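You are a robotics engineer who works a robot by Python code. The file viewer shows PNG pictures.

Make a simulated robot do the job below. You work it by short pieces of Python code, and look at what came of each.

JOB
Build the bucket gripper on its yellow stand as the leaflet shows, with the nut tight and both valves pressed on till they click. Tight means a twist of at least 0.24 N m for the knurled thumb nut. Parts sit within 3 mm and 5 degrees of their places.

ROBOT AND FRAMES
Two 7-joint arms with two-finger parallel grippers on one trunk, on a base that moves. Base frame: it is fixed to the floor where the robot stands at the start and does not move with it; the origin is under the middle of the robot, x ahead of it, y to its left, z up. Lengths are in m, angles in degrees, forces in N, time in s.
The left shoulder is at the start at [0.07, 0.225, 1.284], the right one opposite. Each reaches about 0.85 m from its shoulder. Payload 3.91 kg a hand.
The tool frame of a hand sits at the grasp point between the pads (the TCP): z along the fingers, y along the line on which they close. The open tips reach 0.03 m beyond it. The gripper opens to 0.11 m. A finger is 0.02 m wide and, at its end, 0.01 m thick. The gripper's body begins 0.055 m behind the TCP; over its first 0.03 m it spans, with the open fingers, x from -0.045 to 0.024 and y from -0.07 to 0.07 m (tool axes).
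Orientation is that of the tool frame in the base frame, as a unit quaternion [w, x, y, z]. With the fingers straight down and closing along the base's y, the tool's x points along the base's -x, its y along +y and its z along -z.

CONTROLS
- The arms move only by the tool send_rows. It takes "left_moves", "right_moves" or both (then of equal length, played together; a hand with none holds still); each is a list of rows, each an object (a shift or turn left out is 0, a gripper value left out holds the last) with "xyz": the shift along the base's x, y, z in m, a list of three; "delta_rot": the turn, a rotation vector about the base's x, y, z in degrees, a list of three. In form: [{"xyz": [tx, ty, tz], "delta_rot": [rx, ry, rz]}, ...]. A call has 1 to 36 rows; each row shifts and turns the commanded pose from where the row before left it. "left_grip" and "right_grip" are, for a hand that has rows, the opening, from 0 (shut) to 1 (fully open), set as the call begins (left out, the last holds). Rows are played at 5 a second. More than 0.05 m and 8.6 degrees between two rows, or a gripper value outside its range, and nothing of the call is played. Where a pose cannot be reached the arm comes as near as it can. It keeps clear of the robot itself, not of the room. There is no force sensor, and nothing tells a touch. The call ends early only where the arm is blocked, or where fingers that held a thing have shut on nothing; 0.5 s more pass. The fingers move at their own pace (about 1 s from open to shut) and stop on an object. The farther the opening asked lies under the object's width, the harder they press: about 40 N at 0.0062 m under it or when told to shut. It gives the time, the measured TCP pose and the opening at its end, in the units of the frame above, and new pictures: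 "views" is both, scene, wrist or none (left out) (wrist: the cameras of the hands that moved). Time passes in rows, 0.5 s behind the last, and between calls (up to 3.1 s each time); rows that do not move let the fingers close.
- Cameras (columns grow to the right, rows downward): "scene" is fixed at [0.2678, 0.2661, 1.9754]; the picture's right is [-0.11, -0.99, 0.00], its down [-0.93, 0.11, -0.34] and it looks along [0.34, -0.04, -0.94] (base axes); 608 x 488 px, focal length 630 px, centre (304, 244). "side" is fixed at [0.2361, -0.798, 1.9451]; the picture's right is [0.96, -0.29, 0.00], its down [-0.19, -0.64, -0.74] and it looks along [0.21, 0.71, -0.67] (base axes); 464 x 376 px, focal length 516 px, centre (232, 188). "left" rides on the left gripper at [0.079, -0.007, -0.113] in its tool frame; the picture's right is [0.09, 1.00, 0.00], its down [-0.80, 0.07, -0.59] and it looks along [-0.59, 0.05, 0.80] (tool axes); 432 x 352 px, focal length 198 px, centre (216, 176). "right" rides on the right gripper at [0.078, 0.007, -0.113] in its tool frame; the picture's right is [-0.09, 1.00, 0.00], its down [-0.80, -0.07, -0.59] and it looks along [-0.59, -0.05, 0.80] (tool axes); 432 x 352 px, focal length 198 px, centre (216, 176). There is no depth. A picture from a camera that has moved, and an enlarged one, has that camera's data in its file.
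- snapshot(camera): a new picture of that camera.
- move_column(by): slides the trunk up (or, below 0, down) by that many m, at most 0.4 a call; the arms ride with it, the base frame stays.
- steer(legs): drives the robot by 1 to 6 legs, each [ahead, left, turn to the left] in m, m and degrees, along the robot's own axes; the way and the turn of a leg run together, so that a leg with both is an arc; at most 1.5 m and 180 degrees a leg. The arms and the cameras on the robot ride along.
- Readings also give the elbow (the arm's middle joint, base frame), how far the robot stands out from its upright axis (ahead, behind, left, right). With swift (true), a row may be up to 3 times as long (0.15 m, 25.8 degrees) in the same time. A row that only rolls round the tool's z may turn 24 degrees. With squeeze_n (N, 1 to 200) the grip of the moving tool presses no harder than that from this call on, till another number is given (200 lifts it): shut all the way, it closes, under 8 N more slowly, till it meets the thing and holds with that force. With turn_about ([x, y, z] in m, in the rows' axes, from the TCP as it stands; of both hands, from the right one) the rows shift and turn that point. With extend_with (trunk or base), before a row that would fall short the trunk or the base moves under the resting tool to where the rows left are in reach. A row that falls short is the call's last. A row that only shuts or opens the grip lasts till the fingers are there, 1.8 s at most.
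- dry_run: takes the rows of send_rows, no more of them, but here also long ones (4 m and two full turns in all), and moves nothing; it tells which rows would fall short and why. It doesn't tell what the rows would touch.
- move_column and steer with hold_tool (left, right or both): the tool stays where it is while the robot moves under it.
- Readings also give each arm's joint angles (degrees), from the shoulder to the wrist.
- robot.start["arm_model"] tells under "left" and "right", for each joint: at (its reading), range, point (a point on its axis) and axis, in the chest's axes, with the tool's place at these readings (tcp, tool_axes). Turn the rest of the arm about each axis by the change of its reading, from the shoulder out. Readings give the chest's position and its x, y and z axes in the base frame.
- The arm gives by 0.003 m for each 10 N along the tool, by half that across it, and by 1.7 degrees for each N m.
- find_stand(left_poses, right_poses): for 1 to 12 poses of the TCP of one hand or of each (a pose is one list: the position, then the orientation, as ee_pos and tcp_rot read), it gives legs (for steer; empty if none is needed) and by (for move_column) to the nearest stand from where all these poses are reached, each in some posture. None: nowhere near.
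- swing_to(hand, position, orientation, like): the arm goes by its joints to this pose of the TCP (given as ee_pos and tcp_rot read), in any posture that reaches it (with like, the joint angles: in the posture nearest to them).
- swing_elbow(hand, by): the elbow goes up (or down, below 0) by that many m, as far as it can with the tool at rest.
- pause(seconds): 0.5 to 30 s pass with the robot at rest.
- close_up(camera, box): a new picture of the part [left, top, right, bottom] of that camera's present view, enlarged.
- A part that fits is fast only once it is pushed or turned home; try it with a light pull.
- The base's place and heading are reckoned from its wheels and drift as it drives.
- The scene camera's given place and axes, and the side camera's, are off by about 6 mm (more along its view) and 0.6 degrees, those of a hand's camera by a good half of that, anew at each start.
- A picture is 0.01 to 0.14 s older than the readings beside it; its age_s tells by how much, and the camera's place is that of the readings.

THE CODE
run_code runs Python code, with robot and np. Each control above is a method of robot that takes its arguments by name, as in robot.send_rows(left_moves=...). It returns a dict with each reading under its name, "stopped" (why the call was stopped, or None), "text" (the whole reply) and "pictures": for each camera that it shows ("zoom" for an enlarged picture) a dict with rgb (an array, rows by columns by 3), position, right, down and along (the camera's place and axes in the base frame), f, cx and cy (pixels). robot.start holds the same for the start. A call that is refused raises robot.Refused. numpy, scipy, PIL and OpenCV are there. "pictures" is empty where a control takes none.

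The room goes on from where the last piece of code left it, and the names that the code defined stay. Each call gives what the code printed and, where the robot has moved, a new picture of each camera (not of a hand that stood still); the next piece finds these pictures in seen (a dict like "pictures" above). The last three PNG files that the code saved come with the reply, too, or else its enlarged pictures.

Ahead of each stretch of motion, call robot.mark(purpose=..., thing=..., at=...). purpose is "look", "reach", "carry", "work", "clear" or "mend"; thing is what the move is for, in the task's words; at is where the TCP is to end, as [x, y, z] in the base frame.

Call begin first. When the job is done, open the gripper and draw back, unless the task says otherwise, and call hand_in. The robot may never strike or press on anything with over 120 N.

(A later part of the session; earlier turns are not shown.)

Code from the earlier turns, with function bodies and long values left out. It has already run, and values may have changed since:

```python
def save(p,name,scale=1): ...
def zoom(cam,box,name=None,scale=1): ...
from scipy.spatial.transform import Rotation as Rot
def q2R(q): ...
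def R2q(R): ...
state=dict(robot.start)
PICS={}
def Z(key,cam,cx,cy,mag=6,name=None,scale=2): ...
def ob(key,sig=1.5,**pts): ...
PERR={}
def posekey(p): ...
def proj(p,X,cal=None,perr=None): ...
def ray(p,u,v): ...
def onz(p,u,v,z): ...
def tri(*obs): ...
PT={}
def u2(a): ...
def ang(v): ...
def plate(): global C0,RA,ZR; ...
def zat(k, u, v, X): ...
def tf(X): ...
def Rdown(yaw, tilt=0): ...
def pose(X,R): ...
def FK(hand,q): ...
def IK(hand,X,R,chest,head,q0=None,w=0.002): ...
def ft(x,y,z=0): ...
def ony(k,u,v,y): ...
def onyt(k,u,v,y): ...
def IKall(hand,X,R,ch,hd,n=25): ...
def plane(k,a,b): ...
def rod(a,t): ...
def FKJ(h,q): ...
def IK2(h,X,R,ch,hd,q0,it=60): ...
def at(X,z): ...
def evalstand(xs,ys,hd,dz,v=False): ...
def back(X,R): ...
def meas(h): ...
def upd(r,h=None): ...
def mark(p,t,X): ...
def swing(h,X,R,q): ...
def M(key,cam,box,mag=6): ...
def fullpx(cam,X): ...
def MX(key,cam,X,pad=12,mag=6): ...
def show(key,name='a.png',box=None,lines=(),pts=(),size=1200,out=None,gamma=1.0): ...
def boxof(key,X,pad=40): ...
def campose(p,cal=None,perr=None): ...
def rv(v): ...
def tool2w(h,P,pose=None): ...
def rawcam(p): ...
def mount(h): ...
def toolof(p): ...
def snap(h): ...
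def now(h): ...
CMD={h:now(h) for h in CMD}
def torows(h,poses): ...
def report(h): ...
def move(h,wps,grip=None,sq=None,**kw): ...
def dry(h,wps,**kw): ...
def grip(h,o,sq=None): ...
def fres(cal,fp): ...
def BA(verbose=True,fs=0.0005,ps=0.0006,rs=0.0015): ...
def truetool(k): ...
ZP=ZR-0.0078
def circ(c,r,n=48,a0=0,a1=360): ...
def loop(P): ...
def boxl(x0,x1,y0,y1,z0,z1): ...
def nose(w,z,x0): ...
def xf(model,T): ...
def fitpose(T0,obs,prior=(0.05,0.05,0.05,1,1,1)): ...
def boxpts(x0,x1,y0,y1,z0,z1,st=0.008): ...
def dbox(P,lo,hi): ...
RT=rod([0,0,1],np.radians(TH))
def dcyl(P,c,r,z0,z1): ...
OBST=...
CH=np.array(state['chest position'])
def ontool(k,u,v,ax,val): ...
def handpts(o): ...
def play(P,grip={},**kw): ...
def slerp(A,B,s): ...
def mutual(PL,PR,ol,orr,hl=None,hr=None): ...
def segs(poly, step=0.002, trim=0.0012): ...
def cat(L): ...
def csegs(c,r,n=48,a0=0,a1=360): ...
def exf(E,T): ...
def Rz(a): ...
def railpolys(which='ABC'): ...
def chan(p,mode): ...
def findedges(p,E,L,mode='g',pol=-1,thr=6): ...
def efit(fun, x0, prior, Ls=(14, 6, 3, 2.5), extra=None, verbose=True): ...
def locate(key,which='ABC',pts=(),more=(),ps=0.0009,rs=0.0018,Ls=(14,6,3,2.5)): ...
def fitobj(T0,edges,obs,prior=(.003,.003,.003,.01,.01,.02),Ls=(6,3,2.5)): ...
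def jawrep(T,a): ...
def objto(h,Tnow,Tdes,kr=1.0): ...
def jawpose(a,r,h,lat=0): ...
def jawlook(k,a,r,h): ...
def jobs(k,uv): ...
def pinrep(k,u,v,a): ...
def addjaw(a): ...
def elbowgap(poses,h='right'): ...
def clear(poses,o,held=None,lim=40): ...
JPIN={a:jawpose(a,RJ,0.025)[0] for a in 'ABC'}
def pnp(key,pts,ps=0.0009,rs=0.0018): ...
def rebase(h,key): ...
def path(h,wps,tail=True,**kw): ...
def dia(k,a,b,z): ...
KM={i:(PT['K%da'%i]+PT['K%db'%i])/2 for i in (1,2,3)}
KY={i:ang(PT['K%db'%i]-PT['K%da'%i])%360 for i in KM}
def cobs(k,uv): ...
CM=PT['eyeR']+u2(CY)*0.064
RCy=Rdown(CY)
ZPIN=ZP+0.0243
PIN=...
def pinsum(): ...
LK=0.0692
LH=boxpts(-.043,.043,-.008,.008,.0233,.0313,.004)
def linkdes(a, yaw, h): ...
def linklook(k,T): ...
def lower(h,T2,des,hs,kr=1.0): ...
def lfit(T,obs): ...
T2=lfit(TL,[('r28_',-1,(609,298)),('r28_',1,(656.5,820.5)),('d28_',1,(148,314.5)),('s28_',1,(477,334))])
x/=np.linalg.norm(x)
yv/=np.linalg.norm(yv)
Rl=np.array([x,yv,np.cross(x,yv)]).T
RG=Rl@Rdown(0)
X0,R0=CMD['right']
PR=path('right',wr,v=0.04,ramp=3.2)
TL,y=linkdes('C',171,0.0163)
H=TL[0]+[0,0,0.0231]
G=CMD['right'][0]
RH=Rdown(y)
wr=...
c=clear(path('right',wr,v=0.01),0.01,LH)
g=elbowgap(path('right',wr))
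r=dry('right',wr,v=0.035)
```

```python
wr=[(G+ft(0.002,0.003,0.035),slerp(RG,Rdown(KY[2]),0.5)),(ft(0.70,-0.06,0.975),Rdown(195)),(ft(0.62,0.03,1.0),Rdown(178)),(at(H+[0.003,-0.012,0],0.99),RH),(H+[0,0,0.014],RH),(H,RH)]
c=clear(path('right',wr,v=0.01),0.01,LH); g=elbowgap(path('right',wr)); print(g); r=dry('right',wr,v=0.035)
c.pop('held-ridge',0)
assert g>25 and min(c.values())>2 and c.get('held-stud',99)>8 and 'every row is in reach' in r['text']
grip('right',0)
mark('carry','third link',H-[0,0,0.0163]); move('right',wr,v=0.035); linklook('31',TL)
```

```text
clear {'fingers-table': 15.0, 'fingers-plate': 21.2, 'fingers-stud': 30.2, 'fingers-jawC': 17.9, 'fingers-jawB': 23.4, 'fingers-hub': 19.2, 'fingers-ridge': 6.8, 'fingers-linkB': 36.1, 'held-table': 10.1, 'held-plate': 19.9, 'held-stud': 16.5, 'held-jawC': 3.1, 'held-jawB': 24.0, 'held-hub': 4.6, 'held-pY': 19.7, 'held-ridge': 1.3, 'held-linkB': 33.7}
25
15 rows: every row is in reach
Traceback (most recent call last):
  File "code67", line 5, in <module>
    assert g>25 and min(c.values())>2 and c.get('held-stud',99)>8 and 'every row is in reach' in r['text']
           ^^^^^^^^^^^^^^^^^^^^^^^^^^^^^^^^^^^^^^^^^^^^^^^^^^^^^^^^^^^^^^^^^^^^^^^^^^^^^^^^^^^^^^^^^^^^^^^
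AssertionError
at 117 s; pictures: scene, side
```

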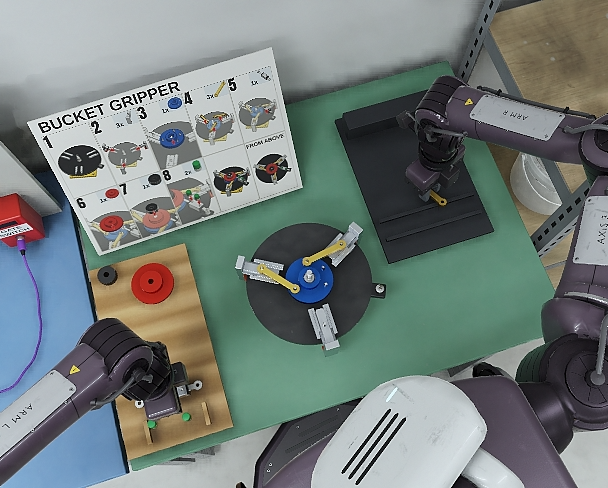

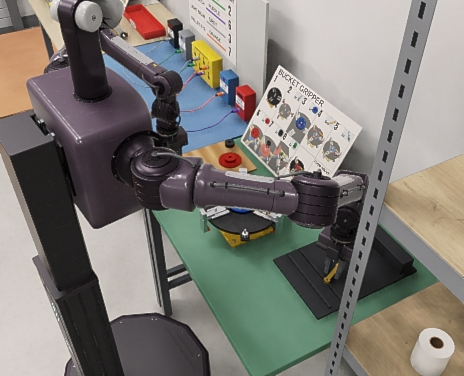

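```python
grip('right',0)
mark('carry','third link',H-[0,0,0.0163]); move('right',wr,v=0.035); linklook('31',TL)
```

```text
right t 118.0 [ 0.7531 -0.0287  0.863 ] err mm [-0.5  0.  -0.1] deg [0.05 0.11 0.07] open 0.0097 q [91.0, 49.0, -124.0, 79.0, -64.0, 8.0, -77.0] elbow [ 0.54 -0.27  1.27] chest [0.1796, 0.1626, 1.2831]
   cam-tcp [ 0.754  -0.0288  0.8631] err mm [ 0.41 -0.06 -0.01] deg [-0.05  0.35  0.2 ]
{"right joints allow a turn about the tool's z of": [260.0, -100.0]}
right t 122.2 [0.5266 0.2073 0.9621] err mm [ 0.3 -0.4 -2.1] deg [-0.11  0.12  0.02] open 0.0097 q [101.0, 26.0, -112.0, 122.0, -70.0, -1.0, 32.0] elbow [ 0.59 -0.16  1.33] chest [0.1794, 0.1648, 1.2831]
   cam-tcp [0.5278 0.2066 0.9633] err mm [ 1.51 -1.07 -0.91] deg [-0.1   0.1   0.05]
{"right joints allow a turn about the tool's z of": [140.0, -210.0]}
  edges [(10, 58, 0.03, 0.07), (24, 58, 0.81, 0.81), (0, 58, None, None), (26, 58, 0.28, 0.33), (1, 58, 0.31, 0.31), (11, 58, 0.18, 0.18)]
  located r31 [-1.08  0.78 -0.14] [ 0.02  0.05 -0.01] sd [0.26 0.28 0.25]
  true-cmd mm [ 0.35 -0.23 -0.98] deg [-0.08  0.14  0.04]
at 122 s; pictures: scene, right, side, a.png, b.png, c.png
```

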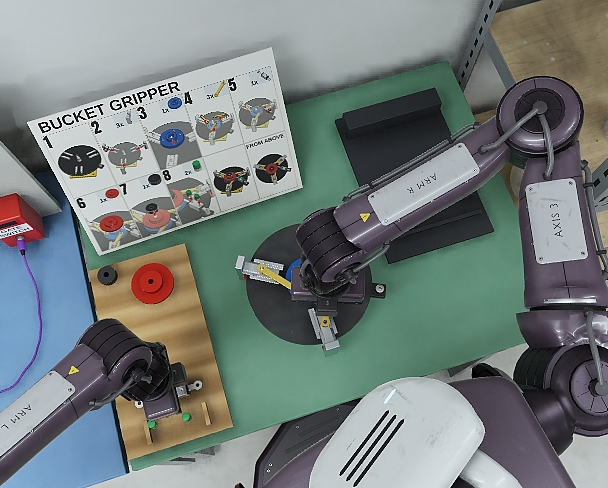

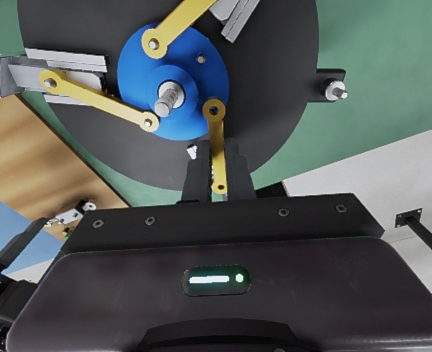

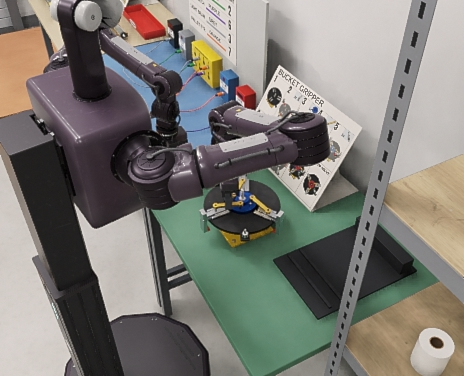

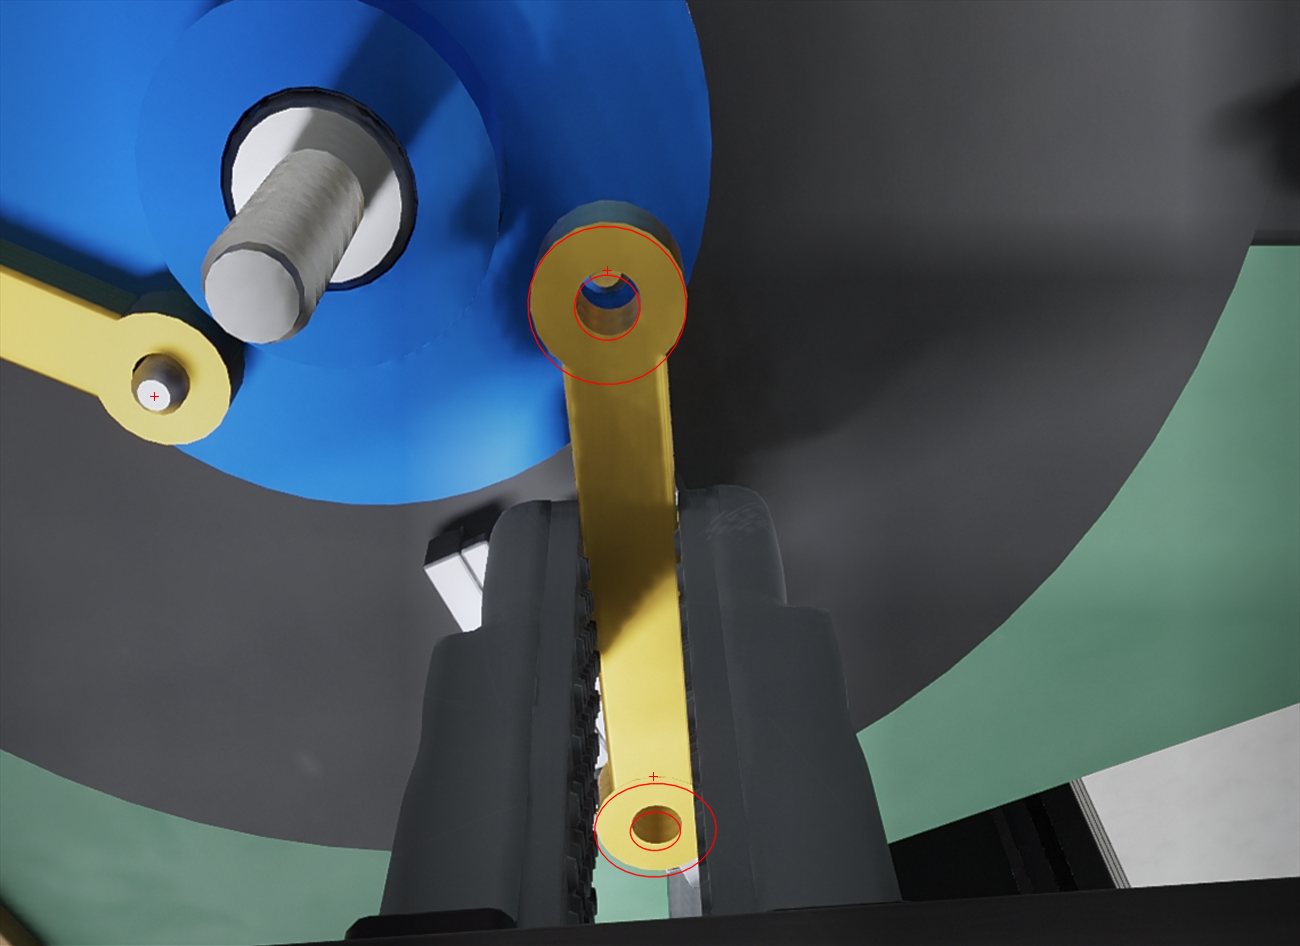

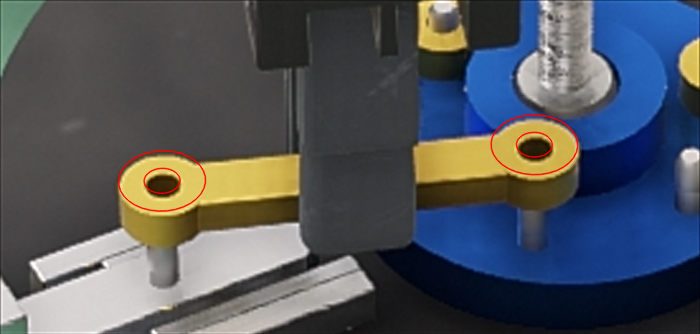

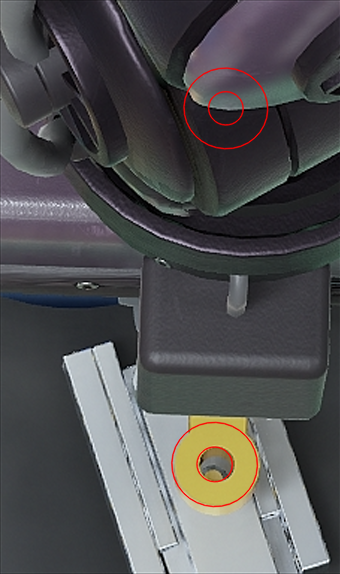

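```python
locate('r31',pts=[('r31_',PIN['pA'],(153.5,395)),('r31_',PT['stud'],(252,297))])
T2=lfit(TL,[('r31_',-1,(608,303)),('r31_',1,(656.5,824.5)),('d31_',-1,(535,147.5)),('d31_',1,(162,185)),('s31_',1,(215.5,465.5))])
mark('carry','third link',H-[0,0,0.0163])
lower('right',T2,lambda h:linkdes('C',171,h)[0],(0.0142,0.0129,0.0114,0.0095,0.0065,0.0035,0.001,-0.0006))
TL,y=linkdes('C',171,0); linklook('32',TL)
M('l32','left',[110,20,432,205]); show('l32','c.png',pts=[PT[n] for n in ('eyeR','eyeB','port1','port2','v1','v2','red')],size=1700)
```

```text
edges [(10, 58, -0.11, 0.14), (28, 58, 0.79, 0.79), (0, 58, None, None), (25, 58, 0.26, 0.28), (1, 58, -0.17, 0.17), (12, 58, 0.71, 0.71)]
  located r31 [-0.99  0.66 -0.35] [0.06 0.09 0.02] sd [0.19 0.21 0.17]
  true-cmd mm [ 0.34 -0.31 -1.12] deg [-0.05  0.19  0.07]
res [-0.  1. -0.  1.  0.  1.  1.  1.  0. -1.]
off mm [-0.19  0.17 -0.99] deg [-0.    0.06  0.09]
right t 124.1 [0.5257 0.208  0.9476] err mm [-0.4  0.1 -0.7] deg [-0.11  0.06  0.11] open 0.0097 q [99.0, 25.0, -114.0, 121.0, -69.0, -3.0, 31.0] elbow [ 0.59 -0.16  1.32] chest [0.1794, 0.1649, 1.2831]
   cam-tcp [0.5263 0.2074 0.9473] err mm [ 0.11 -0.53 -0.98] deg [-0.19  0.07  0.08]
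{"right joints allow a turn about the tool's z of": [140.0, -220.0]}
  edges [(6, 58, 0.25, 0.25), (12, 58, 0.44, 0.44), (0, 58, None, None), (22, 58, 0.13, 0.22), (0, 58, None, None), (8, 58, 0.82, 1.13)]
  located r32 [-0.33  0.68  0.22] [0.02 0.05 0.07] sd [0.22 0.26 0.19]
  true-cmd mm [-0.33  0.1  -0.69] deg [-0.17  0.11  0.15]
at 124 s; pictures: scene, right, side, a.png, b.png, c.png
```

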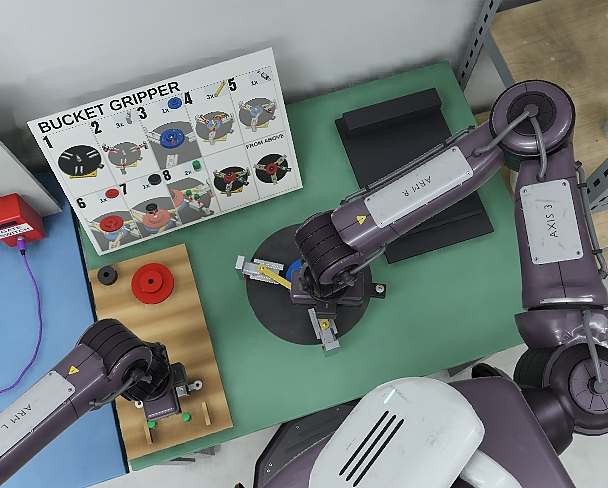

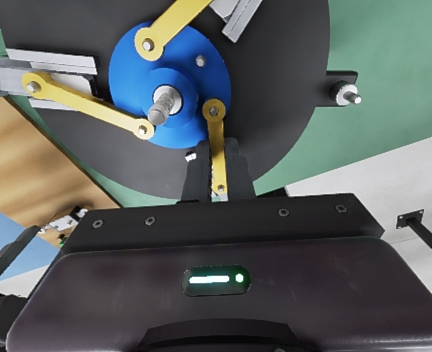

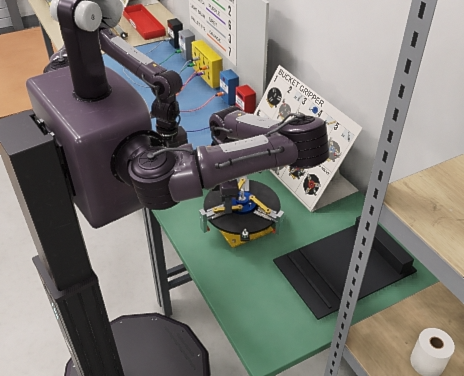

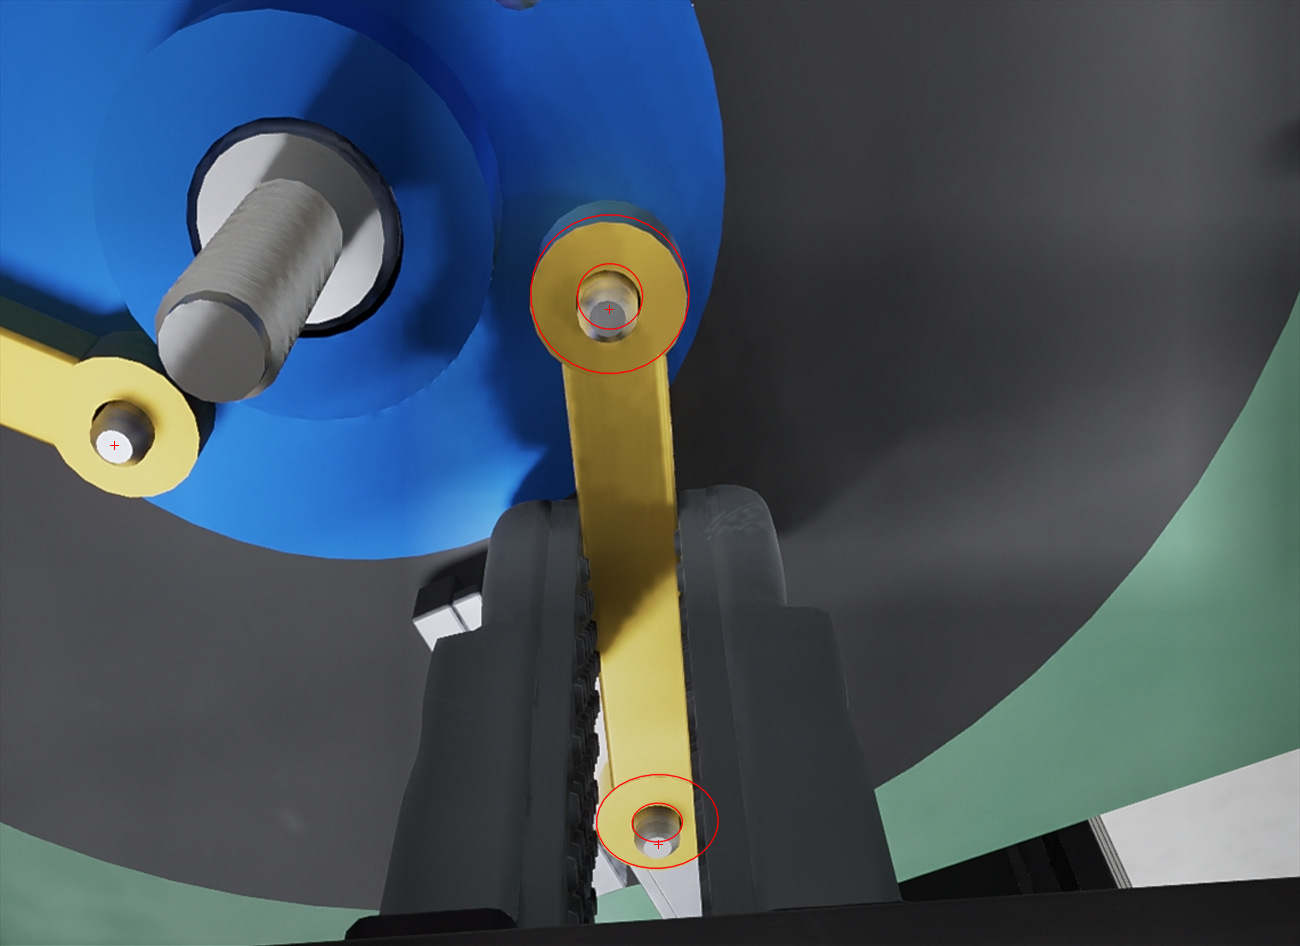

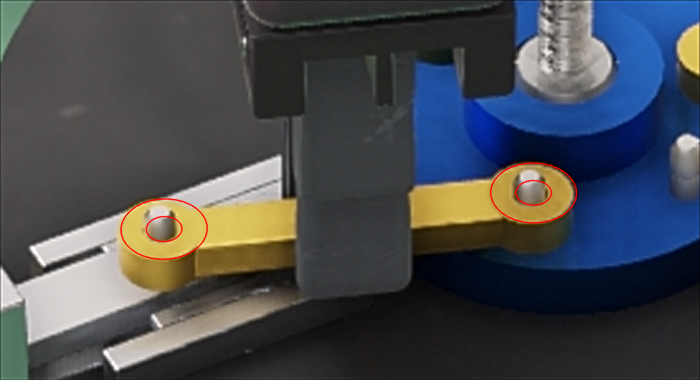

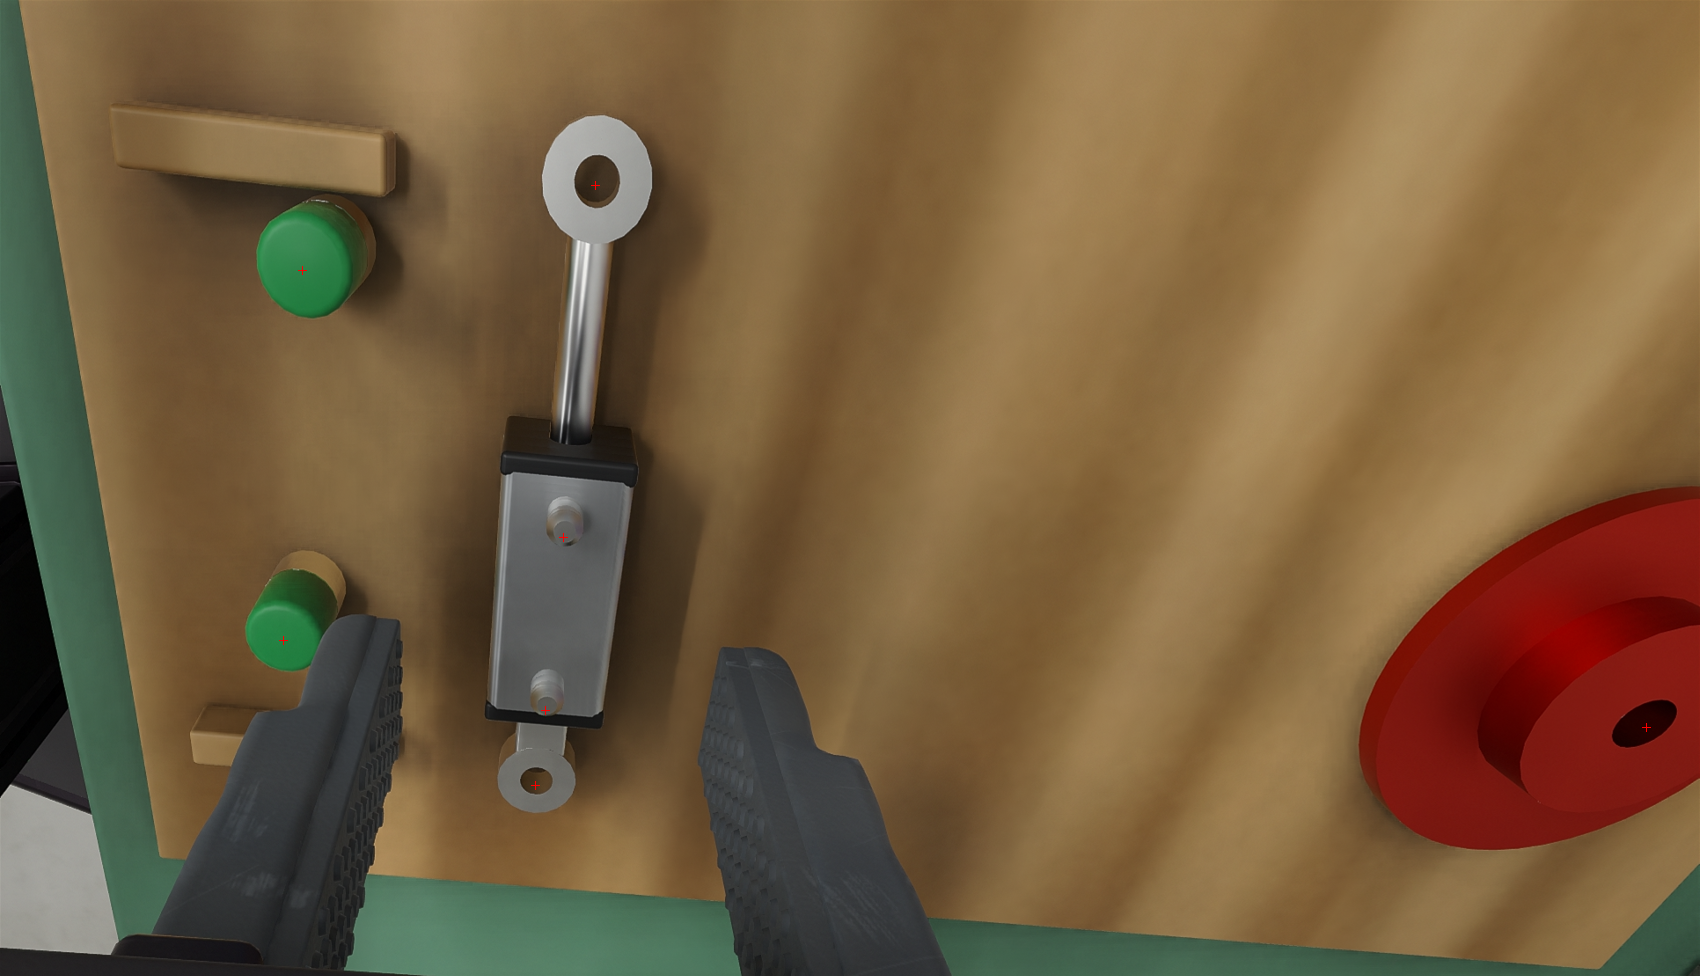

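```python
pnp('l32',[('l32_',PT[n],uv) for n,uv in dict(eyeR=(597,181.5),eyeB=(536.5,780.5),port1=(564,532),port2=(546.5,705),red=(1644,724)).items()])
print('barrel',dia('l32_',(495,590),(622,600),0.848),'valve',dia('l32_',(257,262),(353,268),0.849))
print('wood',[tf(onz('l32_',*uv,0.8395)) for uv in ((112,106),(116,167),(386,131),(384,195))],tf(PT['v1']),[tf(onz('l20_',*uv,0.8395)) for uv in ((1648,53),(1627,108))],tf(PT['v2']))
CMD['left']=(CMD['left'][0]*0.3+truetool('l32')[0]*0.7,CMD['left'][1])
GC=at(CM,0.8615)
X0,R0=CMD['right']; XO=ft(0.775,-0.105,1.04); RO=Rdown(138,40)
wr=[(X0+[0,0,0.055],R0),(ft(0.66,-0.02,1.03),slerp(R0,RO,0.45)),(XO,RO)]
PR=path('right',wr); PL=path('left',[(GC,RCy)],v=0.012); PL=[CMD['left']]*(len(PR)-len(PL))+PL
c=clear(path('right',wr,v=0.01),0.022); g=elbowgap(PR); print(g)
r=robot.dry_run(left_moves=torows('left',PL),right_moves=torows('right',PR)); print(len(PL),r['text'])
print(IK2('right',XO,RO,CH,18.9,state['right_joint angles'])[0])
```

```text
pnp [-0.09 -0.39  0.98] [-0.03  0.01  0.05] [-0. -0. -0. -0.  0.  0.  0.  1.  0. -0.]
  true-cmd mm [0.23 0.86 1.3 ] deg [-0.15  0.18  0.26]
barrel 22.5 valve 13.9
wood [array([0.4341, 0.4637, 0.8395]), array([0.4335, 0.4562, 0.8395]), array([0.473 , 0.4643, 0.8395]), array([0.4727, 0.4563, 0.8395])] [0.4627 0.4475 0.8504] [array([0.4723, 0.3504, 0.8395]), array([0.4726, 0.3581, 0.8395])] [0.4562 0.3879 0.8504]
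clear {'fingers-plate': 8.3, 'fingers-stud': 25.3, 'fingers-jawC': 5.0, 'fingers-hub': 16.6}
38
13 every row is in reach
[ 108.5599   33.2267 -145.286    56.2452  -68.0661   76.6701  -11.5924]
at 124 s; pictures: scene, side
```

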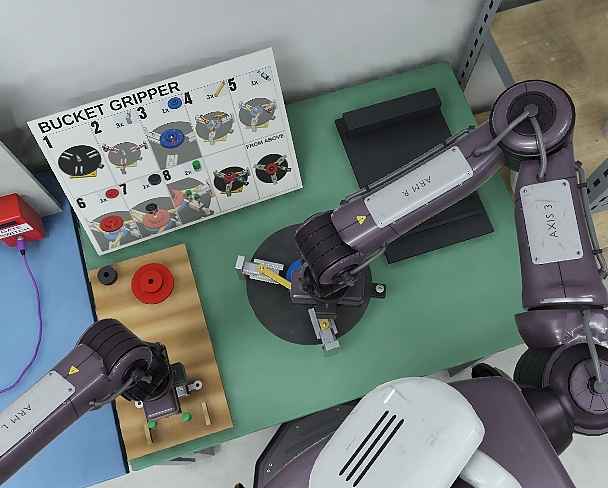

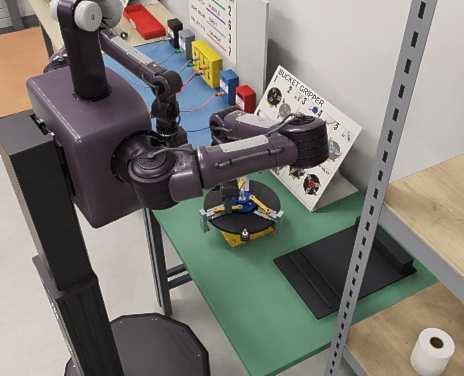

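```python
mark('clear','third link',XO); grip('right',0.022)
mark('reach','cylinder',GC); play({'left':PL,'right':PR},{'left':0.038,'right':0.08})
grip('left',0)
M('l33','left',[150,30,290,207]); show('l33','a.png',pts=[PT[n] for n in ('eyeR','eyeB','port1','port2')],size=1200)
MX('s33','scene',list(JPIN.values())+[PT['anchor']],10); show('s33','b.png',pts=PIN.values(),size=1500)
M('r33','right',[140,140,290,205]); locate('r33'); show('r33','c.png',pts=list(PIN.values())+[PT['stud']],size=1400)
```

```text
right t 124.9 [0.5248 0.2087 0.9484] err mm [-1.3  0.8  0.1] deg [-0.22  0.19  0.11] open 0.0218 q [99.0, 25.0, -114.0, 121.0, -69.0, -3.0, 31.0] elbow [ 0.59 -0.16  1.32] chest [0.1794, 0.1649, 1.2831]
   cam-tcp [0.5274 0.2085 0.9487] err mm [1.23 0.64 0.38] deg [-0.22  0.05  0.13]
{"right joints allow a turn about the tool's z of": [140.0, -220.0]}
left t 128.6 [0.4174 0.4875 0.8605] err mm [ 0.   0.4 -1. ] deg [0.   0.   0.23] open 0.0378 q [88.0, 56.0, -124.0, 121.0, -59.0, -18.0, 52.0] elbow [0.39 0.62 1.27] chest [0.1804, 0.1642, 1.2831]
   cam-tcp [0.4191 0.4863 0.8619] err mm [ 1.72 -0.85  0.36] deg [-0.13 -0.22  0.2 ]
right t 128.6 [0.7794 0.0453 1.0397] err mm [-1.3 -1.6 -0.3] deg [0.18 0.25 0.09] open 0.0802 q [108.0, 34.0, -143.0, 56.0, -73.0, 76.0, -15.0] elbow [ 0.57 -0.21  1.35] chest [0.1804, 0.1642, 1.2831]
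   cam-tcp [0.7806 0.0458 1.0389] err mm [-0.04 -1.03 -1.14] deg [0.18 0.3  0.17]
{"left joints allow a turn about the tool's z of": [230.0, -120.0], "right joints allow a turn about the tool's z of": [200.0, -160.0]}
left t 129.6 [0.4174 0.4877 0.86  ] err mm [ 0.   0.6 -1.5] deg [0.07 0.09 0.23] open 0.021 q [88.0, 56.0, -124.0, 121.0, -59.0, -18.0, 52.0] elbow [0.39 0.62 1.27] chest [0.1804, 0.1642, 1.2831]
   cam-tcp [0.4191 0.4866 0.8613] err mm [ 1.74 -0.56 -0.15] deg [-0.13 -0.18  0.2 ]
{"left joints allow a turn about the tool's z of": [230.0, -120.0]}
  edges [(9, 58, -0.17, 0.37), (58, 58, -0.41, 0.41), (0, 58, None, None), (0, 58, None, None), (48, 58, -0.43, 0.43), (20, 58, -0.47, 0.5)]
  located r33 [-0.28  0.16  0.16] [ 0.01 -0.04  0.03] sd [0.71 0.72 0.64]
  true-cmd mm [-0.98 -0.12 -1.96] deg [0.17 0.33 0.07]
at 130 s; pictures: scene, right, left, side, a.png, b.png, c.png
```

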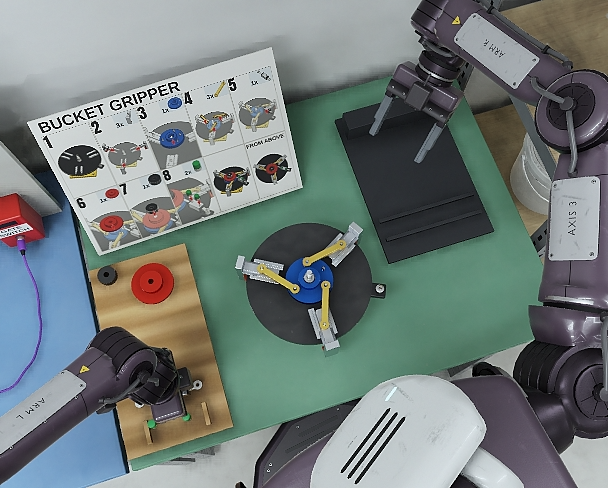

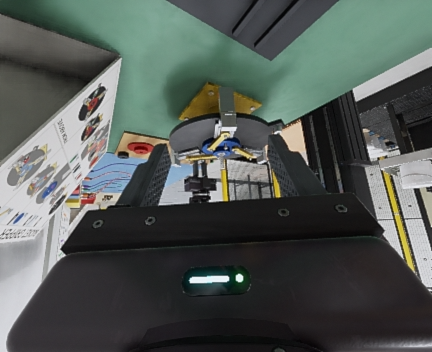

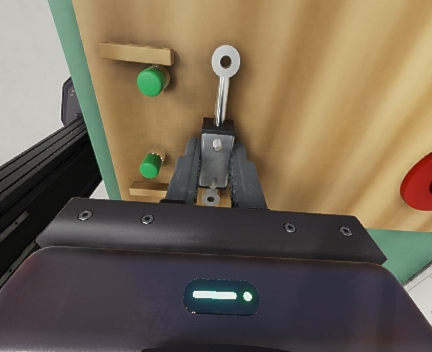

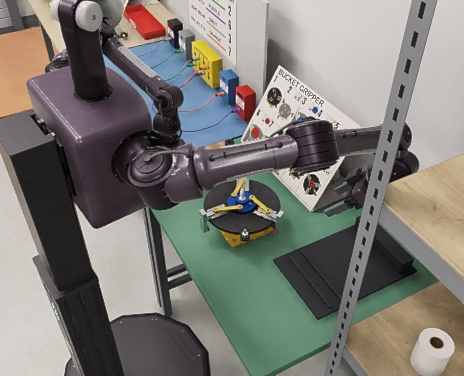

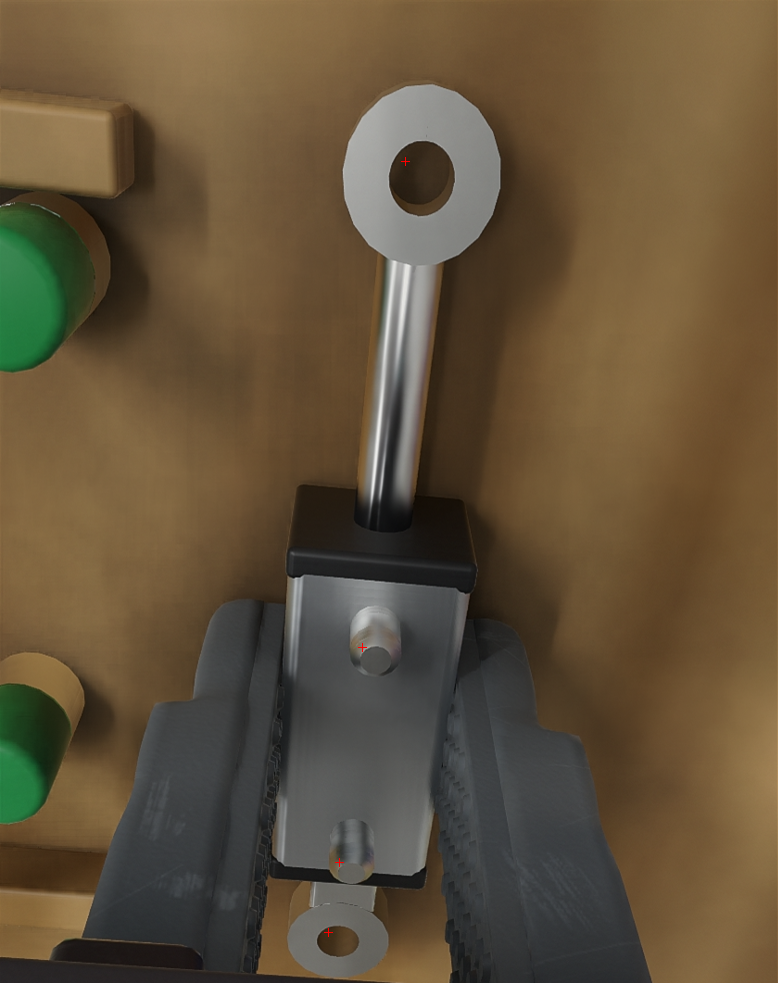

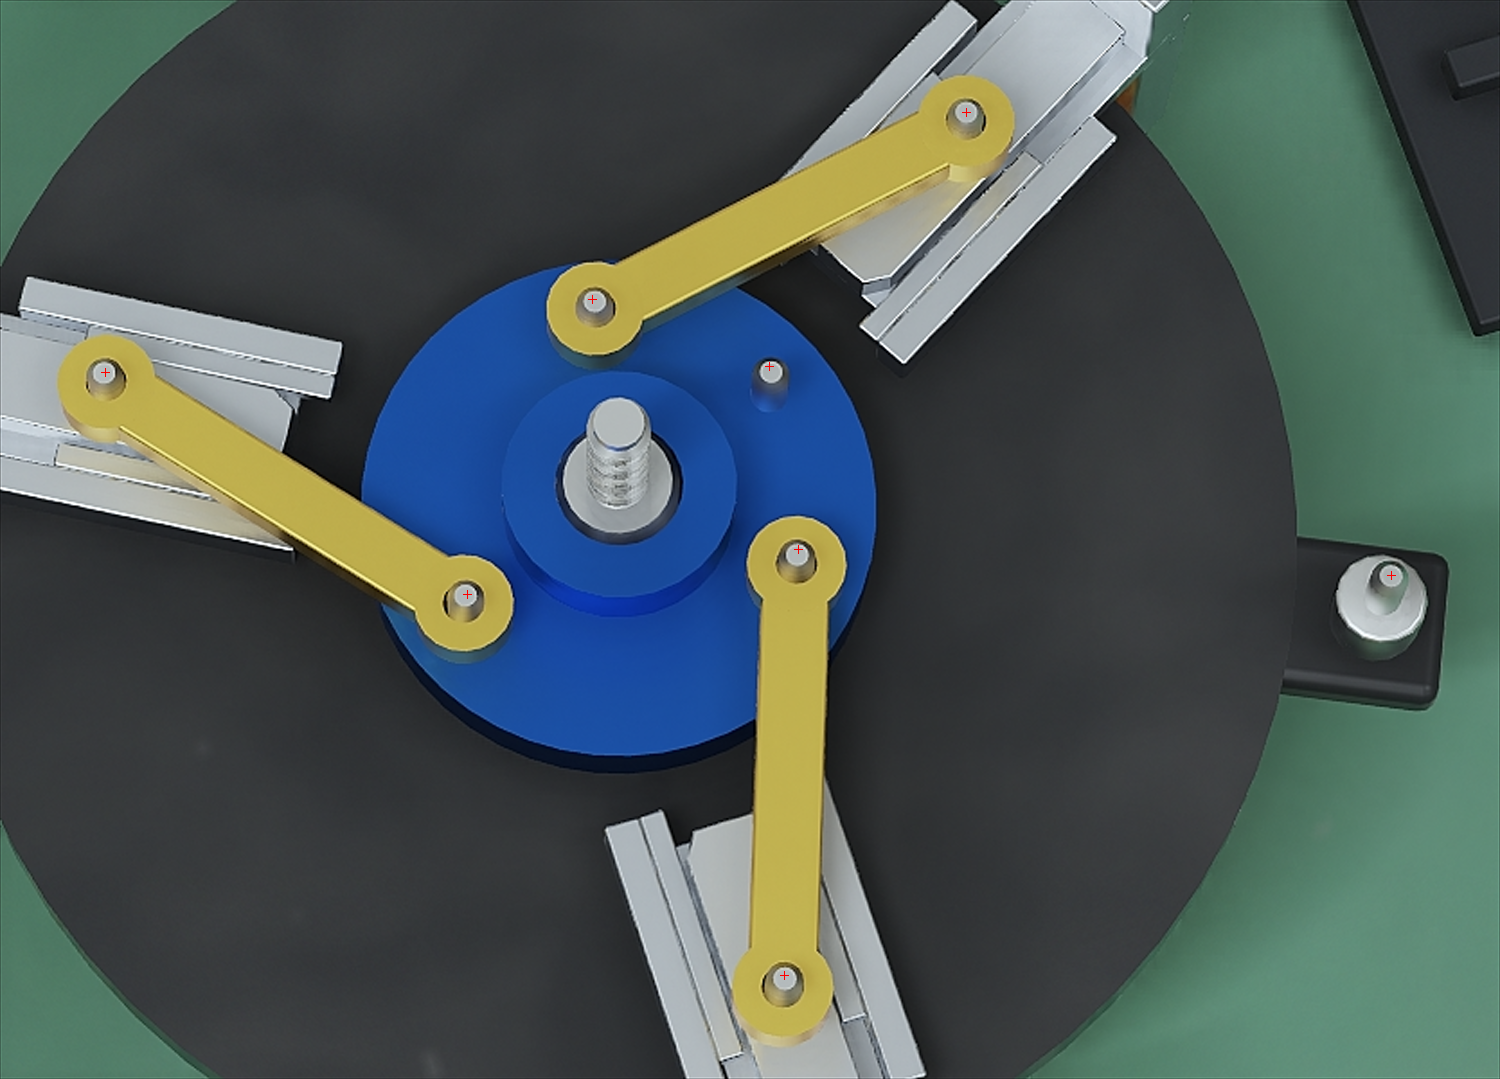

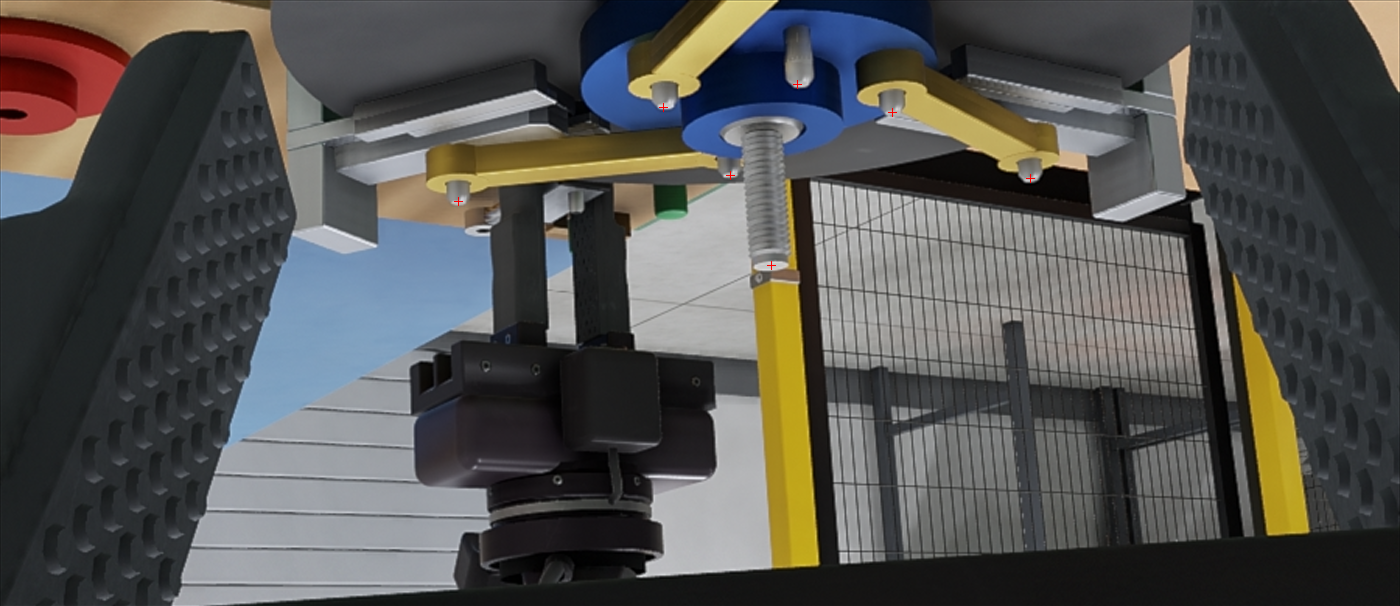

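```python
PIN.update({n:onz('s33_',u+0.3,v+0.3,ZPIN) for n,(u,v) in dict(pY=(771,371),pB=(595,301.5),pC=(797.5,555),pA=(465,594),JC=(785,978)).items()}); pinsum()
LC=0.1053
CYL=[circ([s*LC/2,0,0],r,32) for s in (1,-1) for r in (0.0033,0.008)]
def cyldes(h):
    y=ang(PIN['an']-PIN['pY'])%360; return (at((PIN['an']+PIN['pY'])/2,ZP+0.021+h),Rz(y)),y
CHd=np.vstack([boxpts(-.05,.072,-.008,.008,.0185,.028,.004),boxpts(-.025,.026,-.012,.012,.004,.034,.004)])
TC,y=cyldes(0.0168); H=TC[0]+u2(y)*(0.064-LC/2)+[0,0,0.0185]; RH=Rdown(y); G=CMD['left'][0]
wl=[(G+[0,0,0.06],RCy),(at(G*0.7+H*0.3,1.0),slerp(RCy,RH,0.35)),(at(G*0.08+H*0.92,1.015),RH),(H+[0,0,0.025],RH),(H,RH)]
c=clear(path('left',wl,v=0.01),0.021,CHd); r=dry('left',wl,v=0.035); print(mutual(path('left',wl),[CMD['right']],0.021,0.08,CHd).min())
assert min(c.values())>2 and c.get('held-stud',99)>8 and 'every row is in reach' in r['text']
def cyllook(k,T):
    M('l'+k,'left',[70,0,370,207]); locate('l'+k); show('l'+k,'a.png',[330,100,1470,1242],pts=PIN.values(),lines=[xf(CYL,T)],size=1400)
    P=np.vstack(xf(CYL,T)+[C0[None]])
    MX('d'+k,'side',P,8); show('d'+k,'b.png',lines=[xf(CYL,T)],size=700)
    MX('r'+k,'right',P,10); PERR[posekey(PICS['r'+k])]=np.zeros(6); locate('r'+k); show('r'+k,'c.png',lines=[xf(CYL,T)],size=1000)
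mark('carry','cylinder',H-[0,0,0.0168]); move('left',wl,v=0.035); cyllook('34',TC)
```

```text
A 69.3 51.03 r 84.9
B 69.13 -68.3 r 85.19
C 68.95 171.27 r 85.39
cyl 104.78 -115.55
clear {'fingers-table': 14.0, 'fingers-plate': 18.1, 'fingers-stud': 26.8, 'fingers-anchor': 22.6, 'held-table': 10.0, 'held-plate': 14.1, 'held-stud': 7.7, 'held-anchor': 3.1, 'held-jawB': 21.7, 'held-hub': 4.3, 'held-pY': 4.3, 'held-linkB': 6.4}
18 rows: every row is in reach
139.0
Traceback (most recent call last):
  File "code72", line 11, in <module>
    assert min(c.values())>2 and c.get('held-stud',99)>8 and 'every row is in reach' in r['text']
           ^^^^^^^^^^^^^^^^^^^^^^^^^^^^^^^^^^^^^^^^^^^^^^^^^^^^^^^^^^^^^^^^^^^^^^^^^^^^^^^^^^^^^^
AssertionError
at 130 s; pictures: scene, side
```

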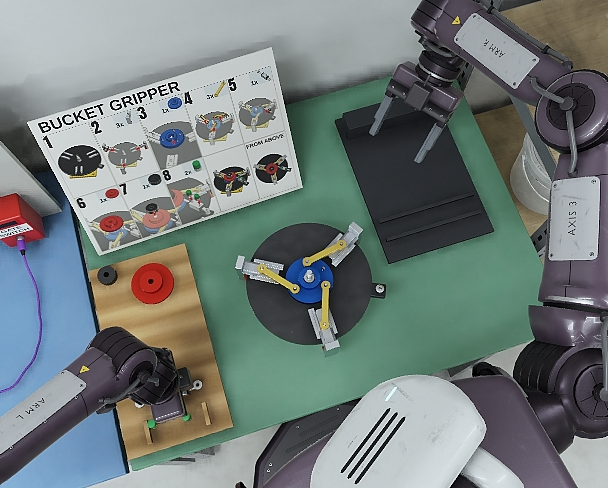

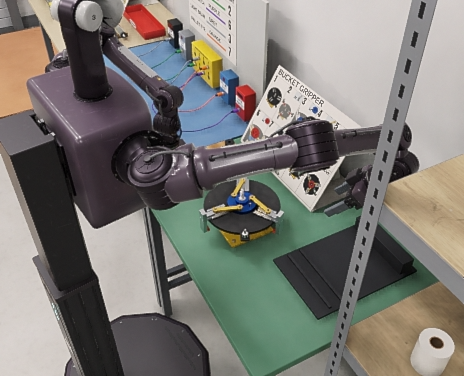

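```python
wl=[(G+[0,0,0.06],RCy),(at(G*0.7+H*0.3,1.005),slerp(RCy,RH,0.35)),(at(G*0.01+H*0.99,1.018),RH),(H+[0,0,0.025],RH),(H,RH)]
c=clear(path('left',wl,v=0.01),0.021,CHd); r=dry('left',wl,v=0.035)
assert min(c.values())>2 and c.get('held-stud',99)>8 and 'every row is in reach' in r['text']
def cyllook(k,T):
    M('l'+k,'left',[70,0,370,207]); locate('l'+k); show('l'+k,'a.png',[330,100,1470,1242],pts=PIN.values(),lines=[xf(CYL,T)],size=1400)
    P=np.vstack(xf(CYL,T)+[C0[None]])
    MX('d'+k,'side',P,8); show('d'+k,'b.png',lines=[xf(CYL,T)],size=700)
    MX('r'+k,'right',P,10); locate('r'+k); show('r'+k,'c.png',lines=[xf(CYL,T)],size=1000)
mark('carry','cylinder',H-[0,0,0.0168]); move('left',wl,v=0.035); cyllook('34',TC)
```

```text
clear {'fingers-table': 14.1, 'fingers-plate': 18.1, 'fingers-stud': 28.8, 'fingers-anchor': 22.6, 'held-table': 10.1, 'held-plate': 14.1, 'held-stud': 13.8, 'held-anchor': 3.1, 'held-jawB': 21.7, 'held-hub': 4.3, 'held-pY': 4.3, 'held-linkB': 6.4}
18 rows: every row is in reach
left t 133.7 [0.5637 0.1464 0.96  ] err mm [ 0.4  0.9 -1.1] deg [-0.1  -0.06  0.38] open 0.021 q [101.0, -15.0, -111.0, 86.0, -67.0, 12.0, 57.0] elbow [0.54 0.3  1.33] chest [0.1825, 0.1613, 1.283]
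   cam-tcp [0.5624 0.1444 0.9602] err mm [-0.84 -1.15 -0.95] deg [-0.26  0.02  0.26]
{"left joints allow a turn about the tool's z of": [70.0, -120.0]}
  edges [(0, 58, None, None), (0, 58, None, None), (30, 58, 0.05, 0.14), (51, 58, 0.17, 0.28), (30, 58, 0.39, 0.46), (17, 58, 2.2, 2.2)]
  located l34 [ 0.76  1.45 -0.27] [0.09 0.03 0.06] sd [0.24 0.27 0.12]
  true-cmd mm [-0.05  0.45 -1.32] deg [-0.17  0.05  0.32]
  edges [(0, 58, None, None), (0, 58, None, None), (8, 58, -0.14, 0.28), (10, 58, -0.03, 0.09), (0, 58, 1.89, 1.89), (21, 58, 0.17, 0.48)]
  located r34 [-0.01 -0.22 -0.16] [-0.    0.02  0.  ] sd [0.71 0.69 0.63]
  true-cmd mm [ 0.19 -1.49 -1.12] deg [0.12 0.23 0.11]
at 134 s; pictures: scene, left, side, a.png, b.png, c.png
```

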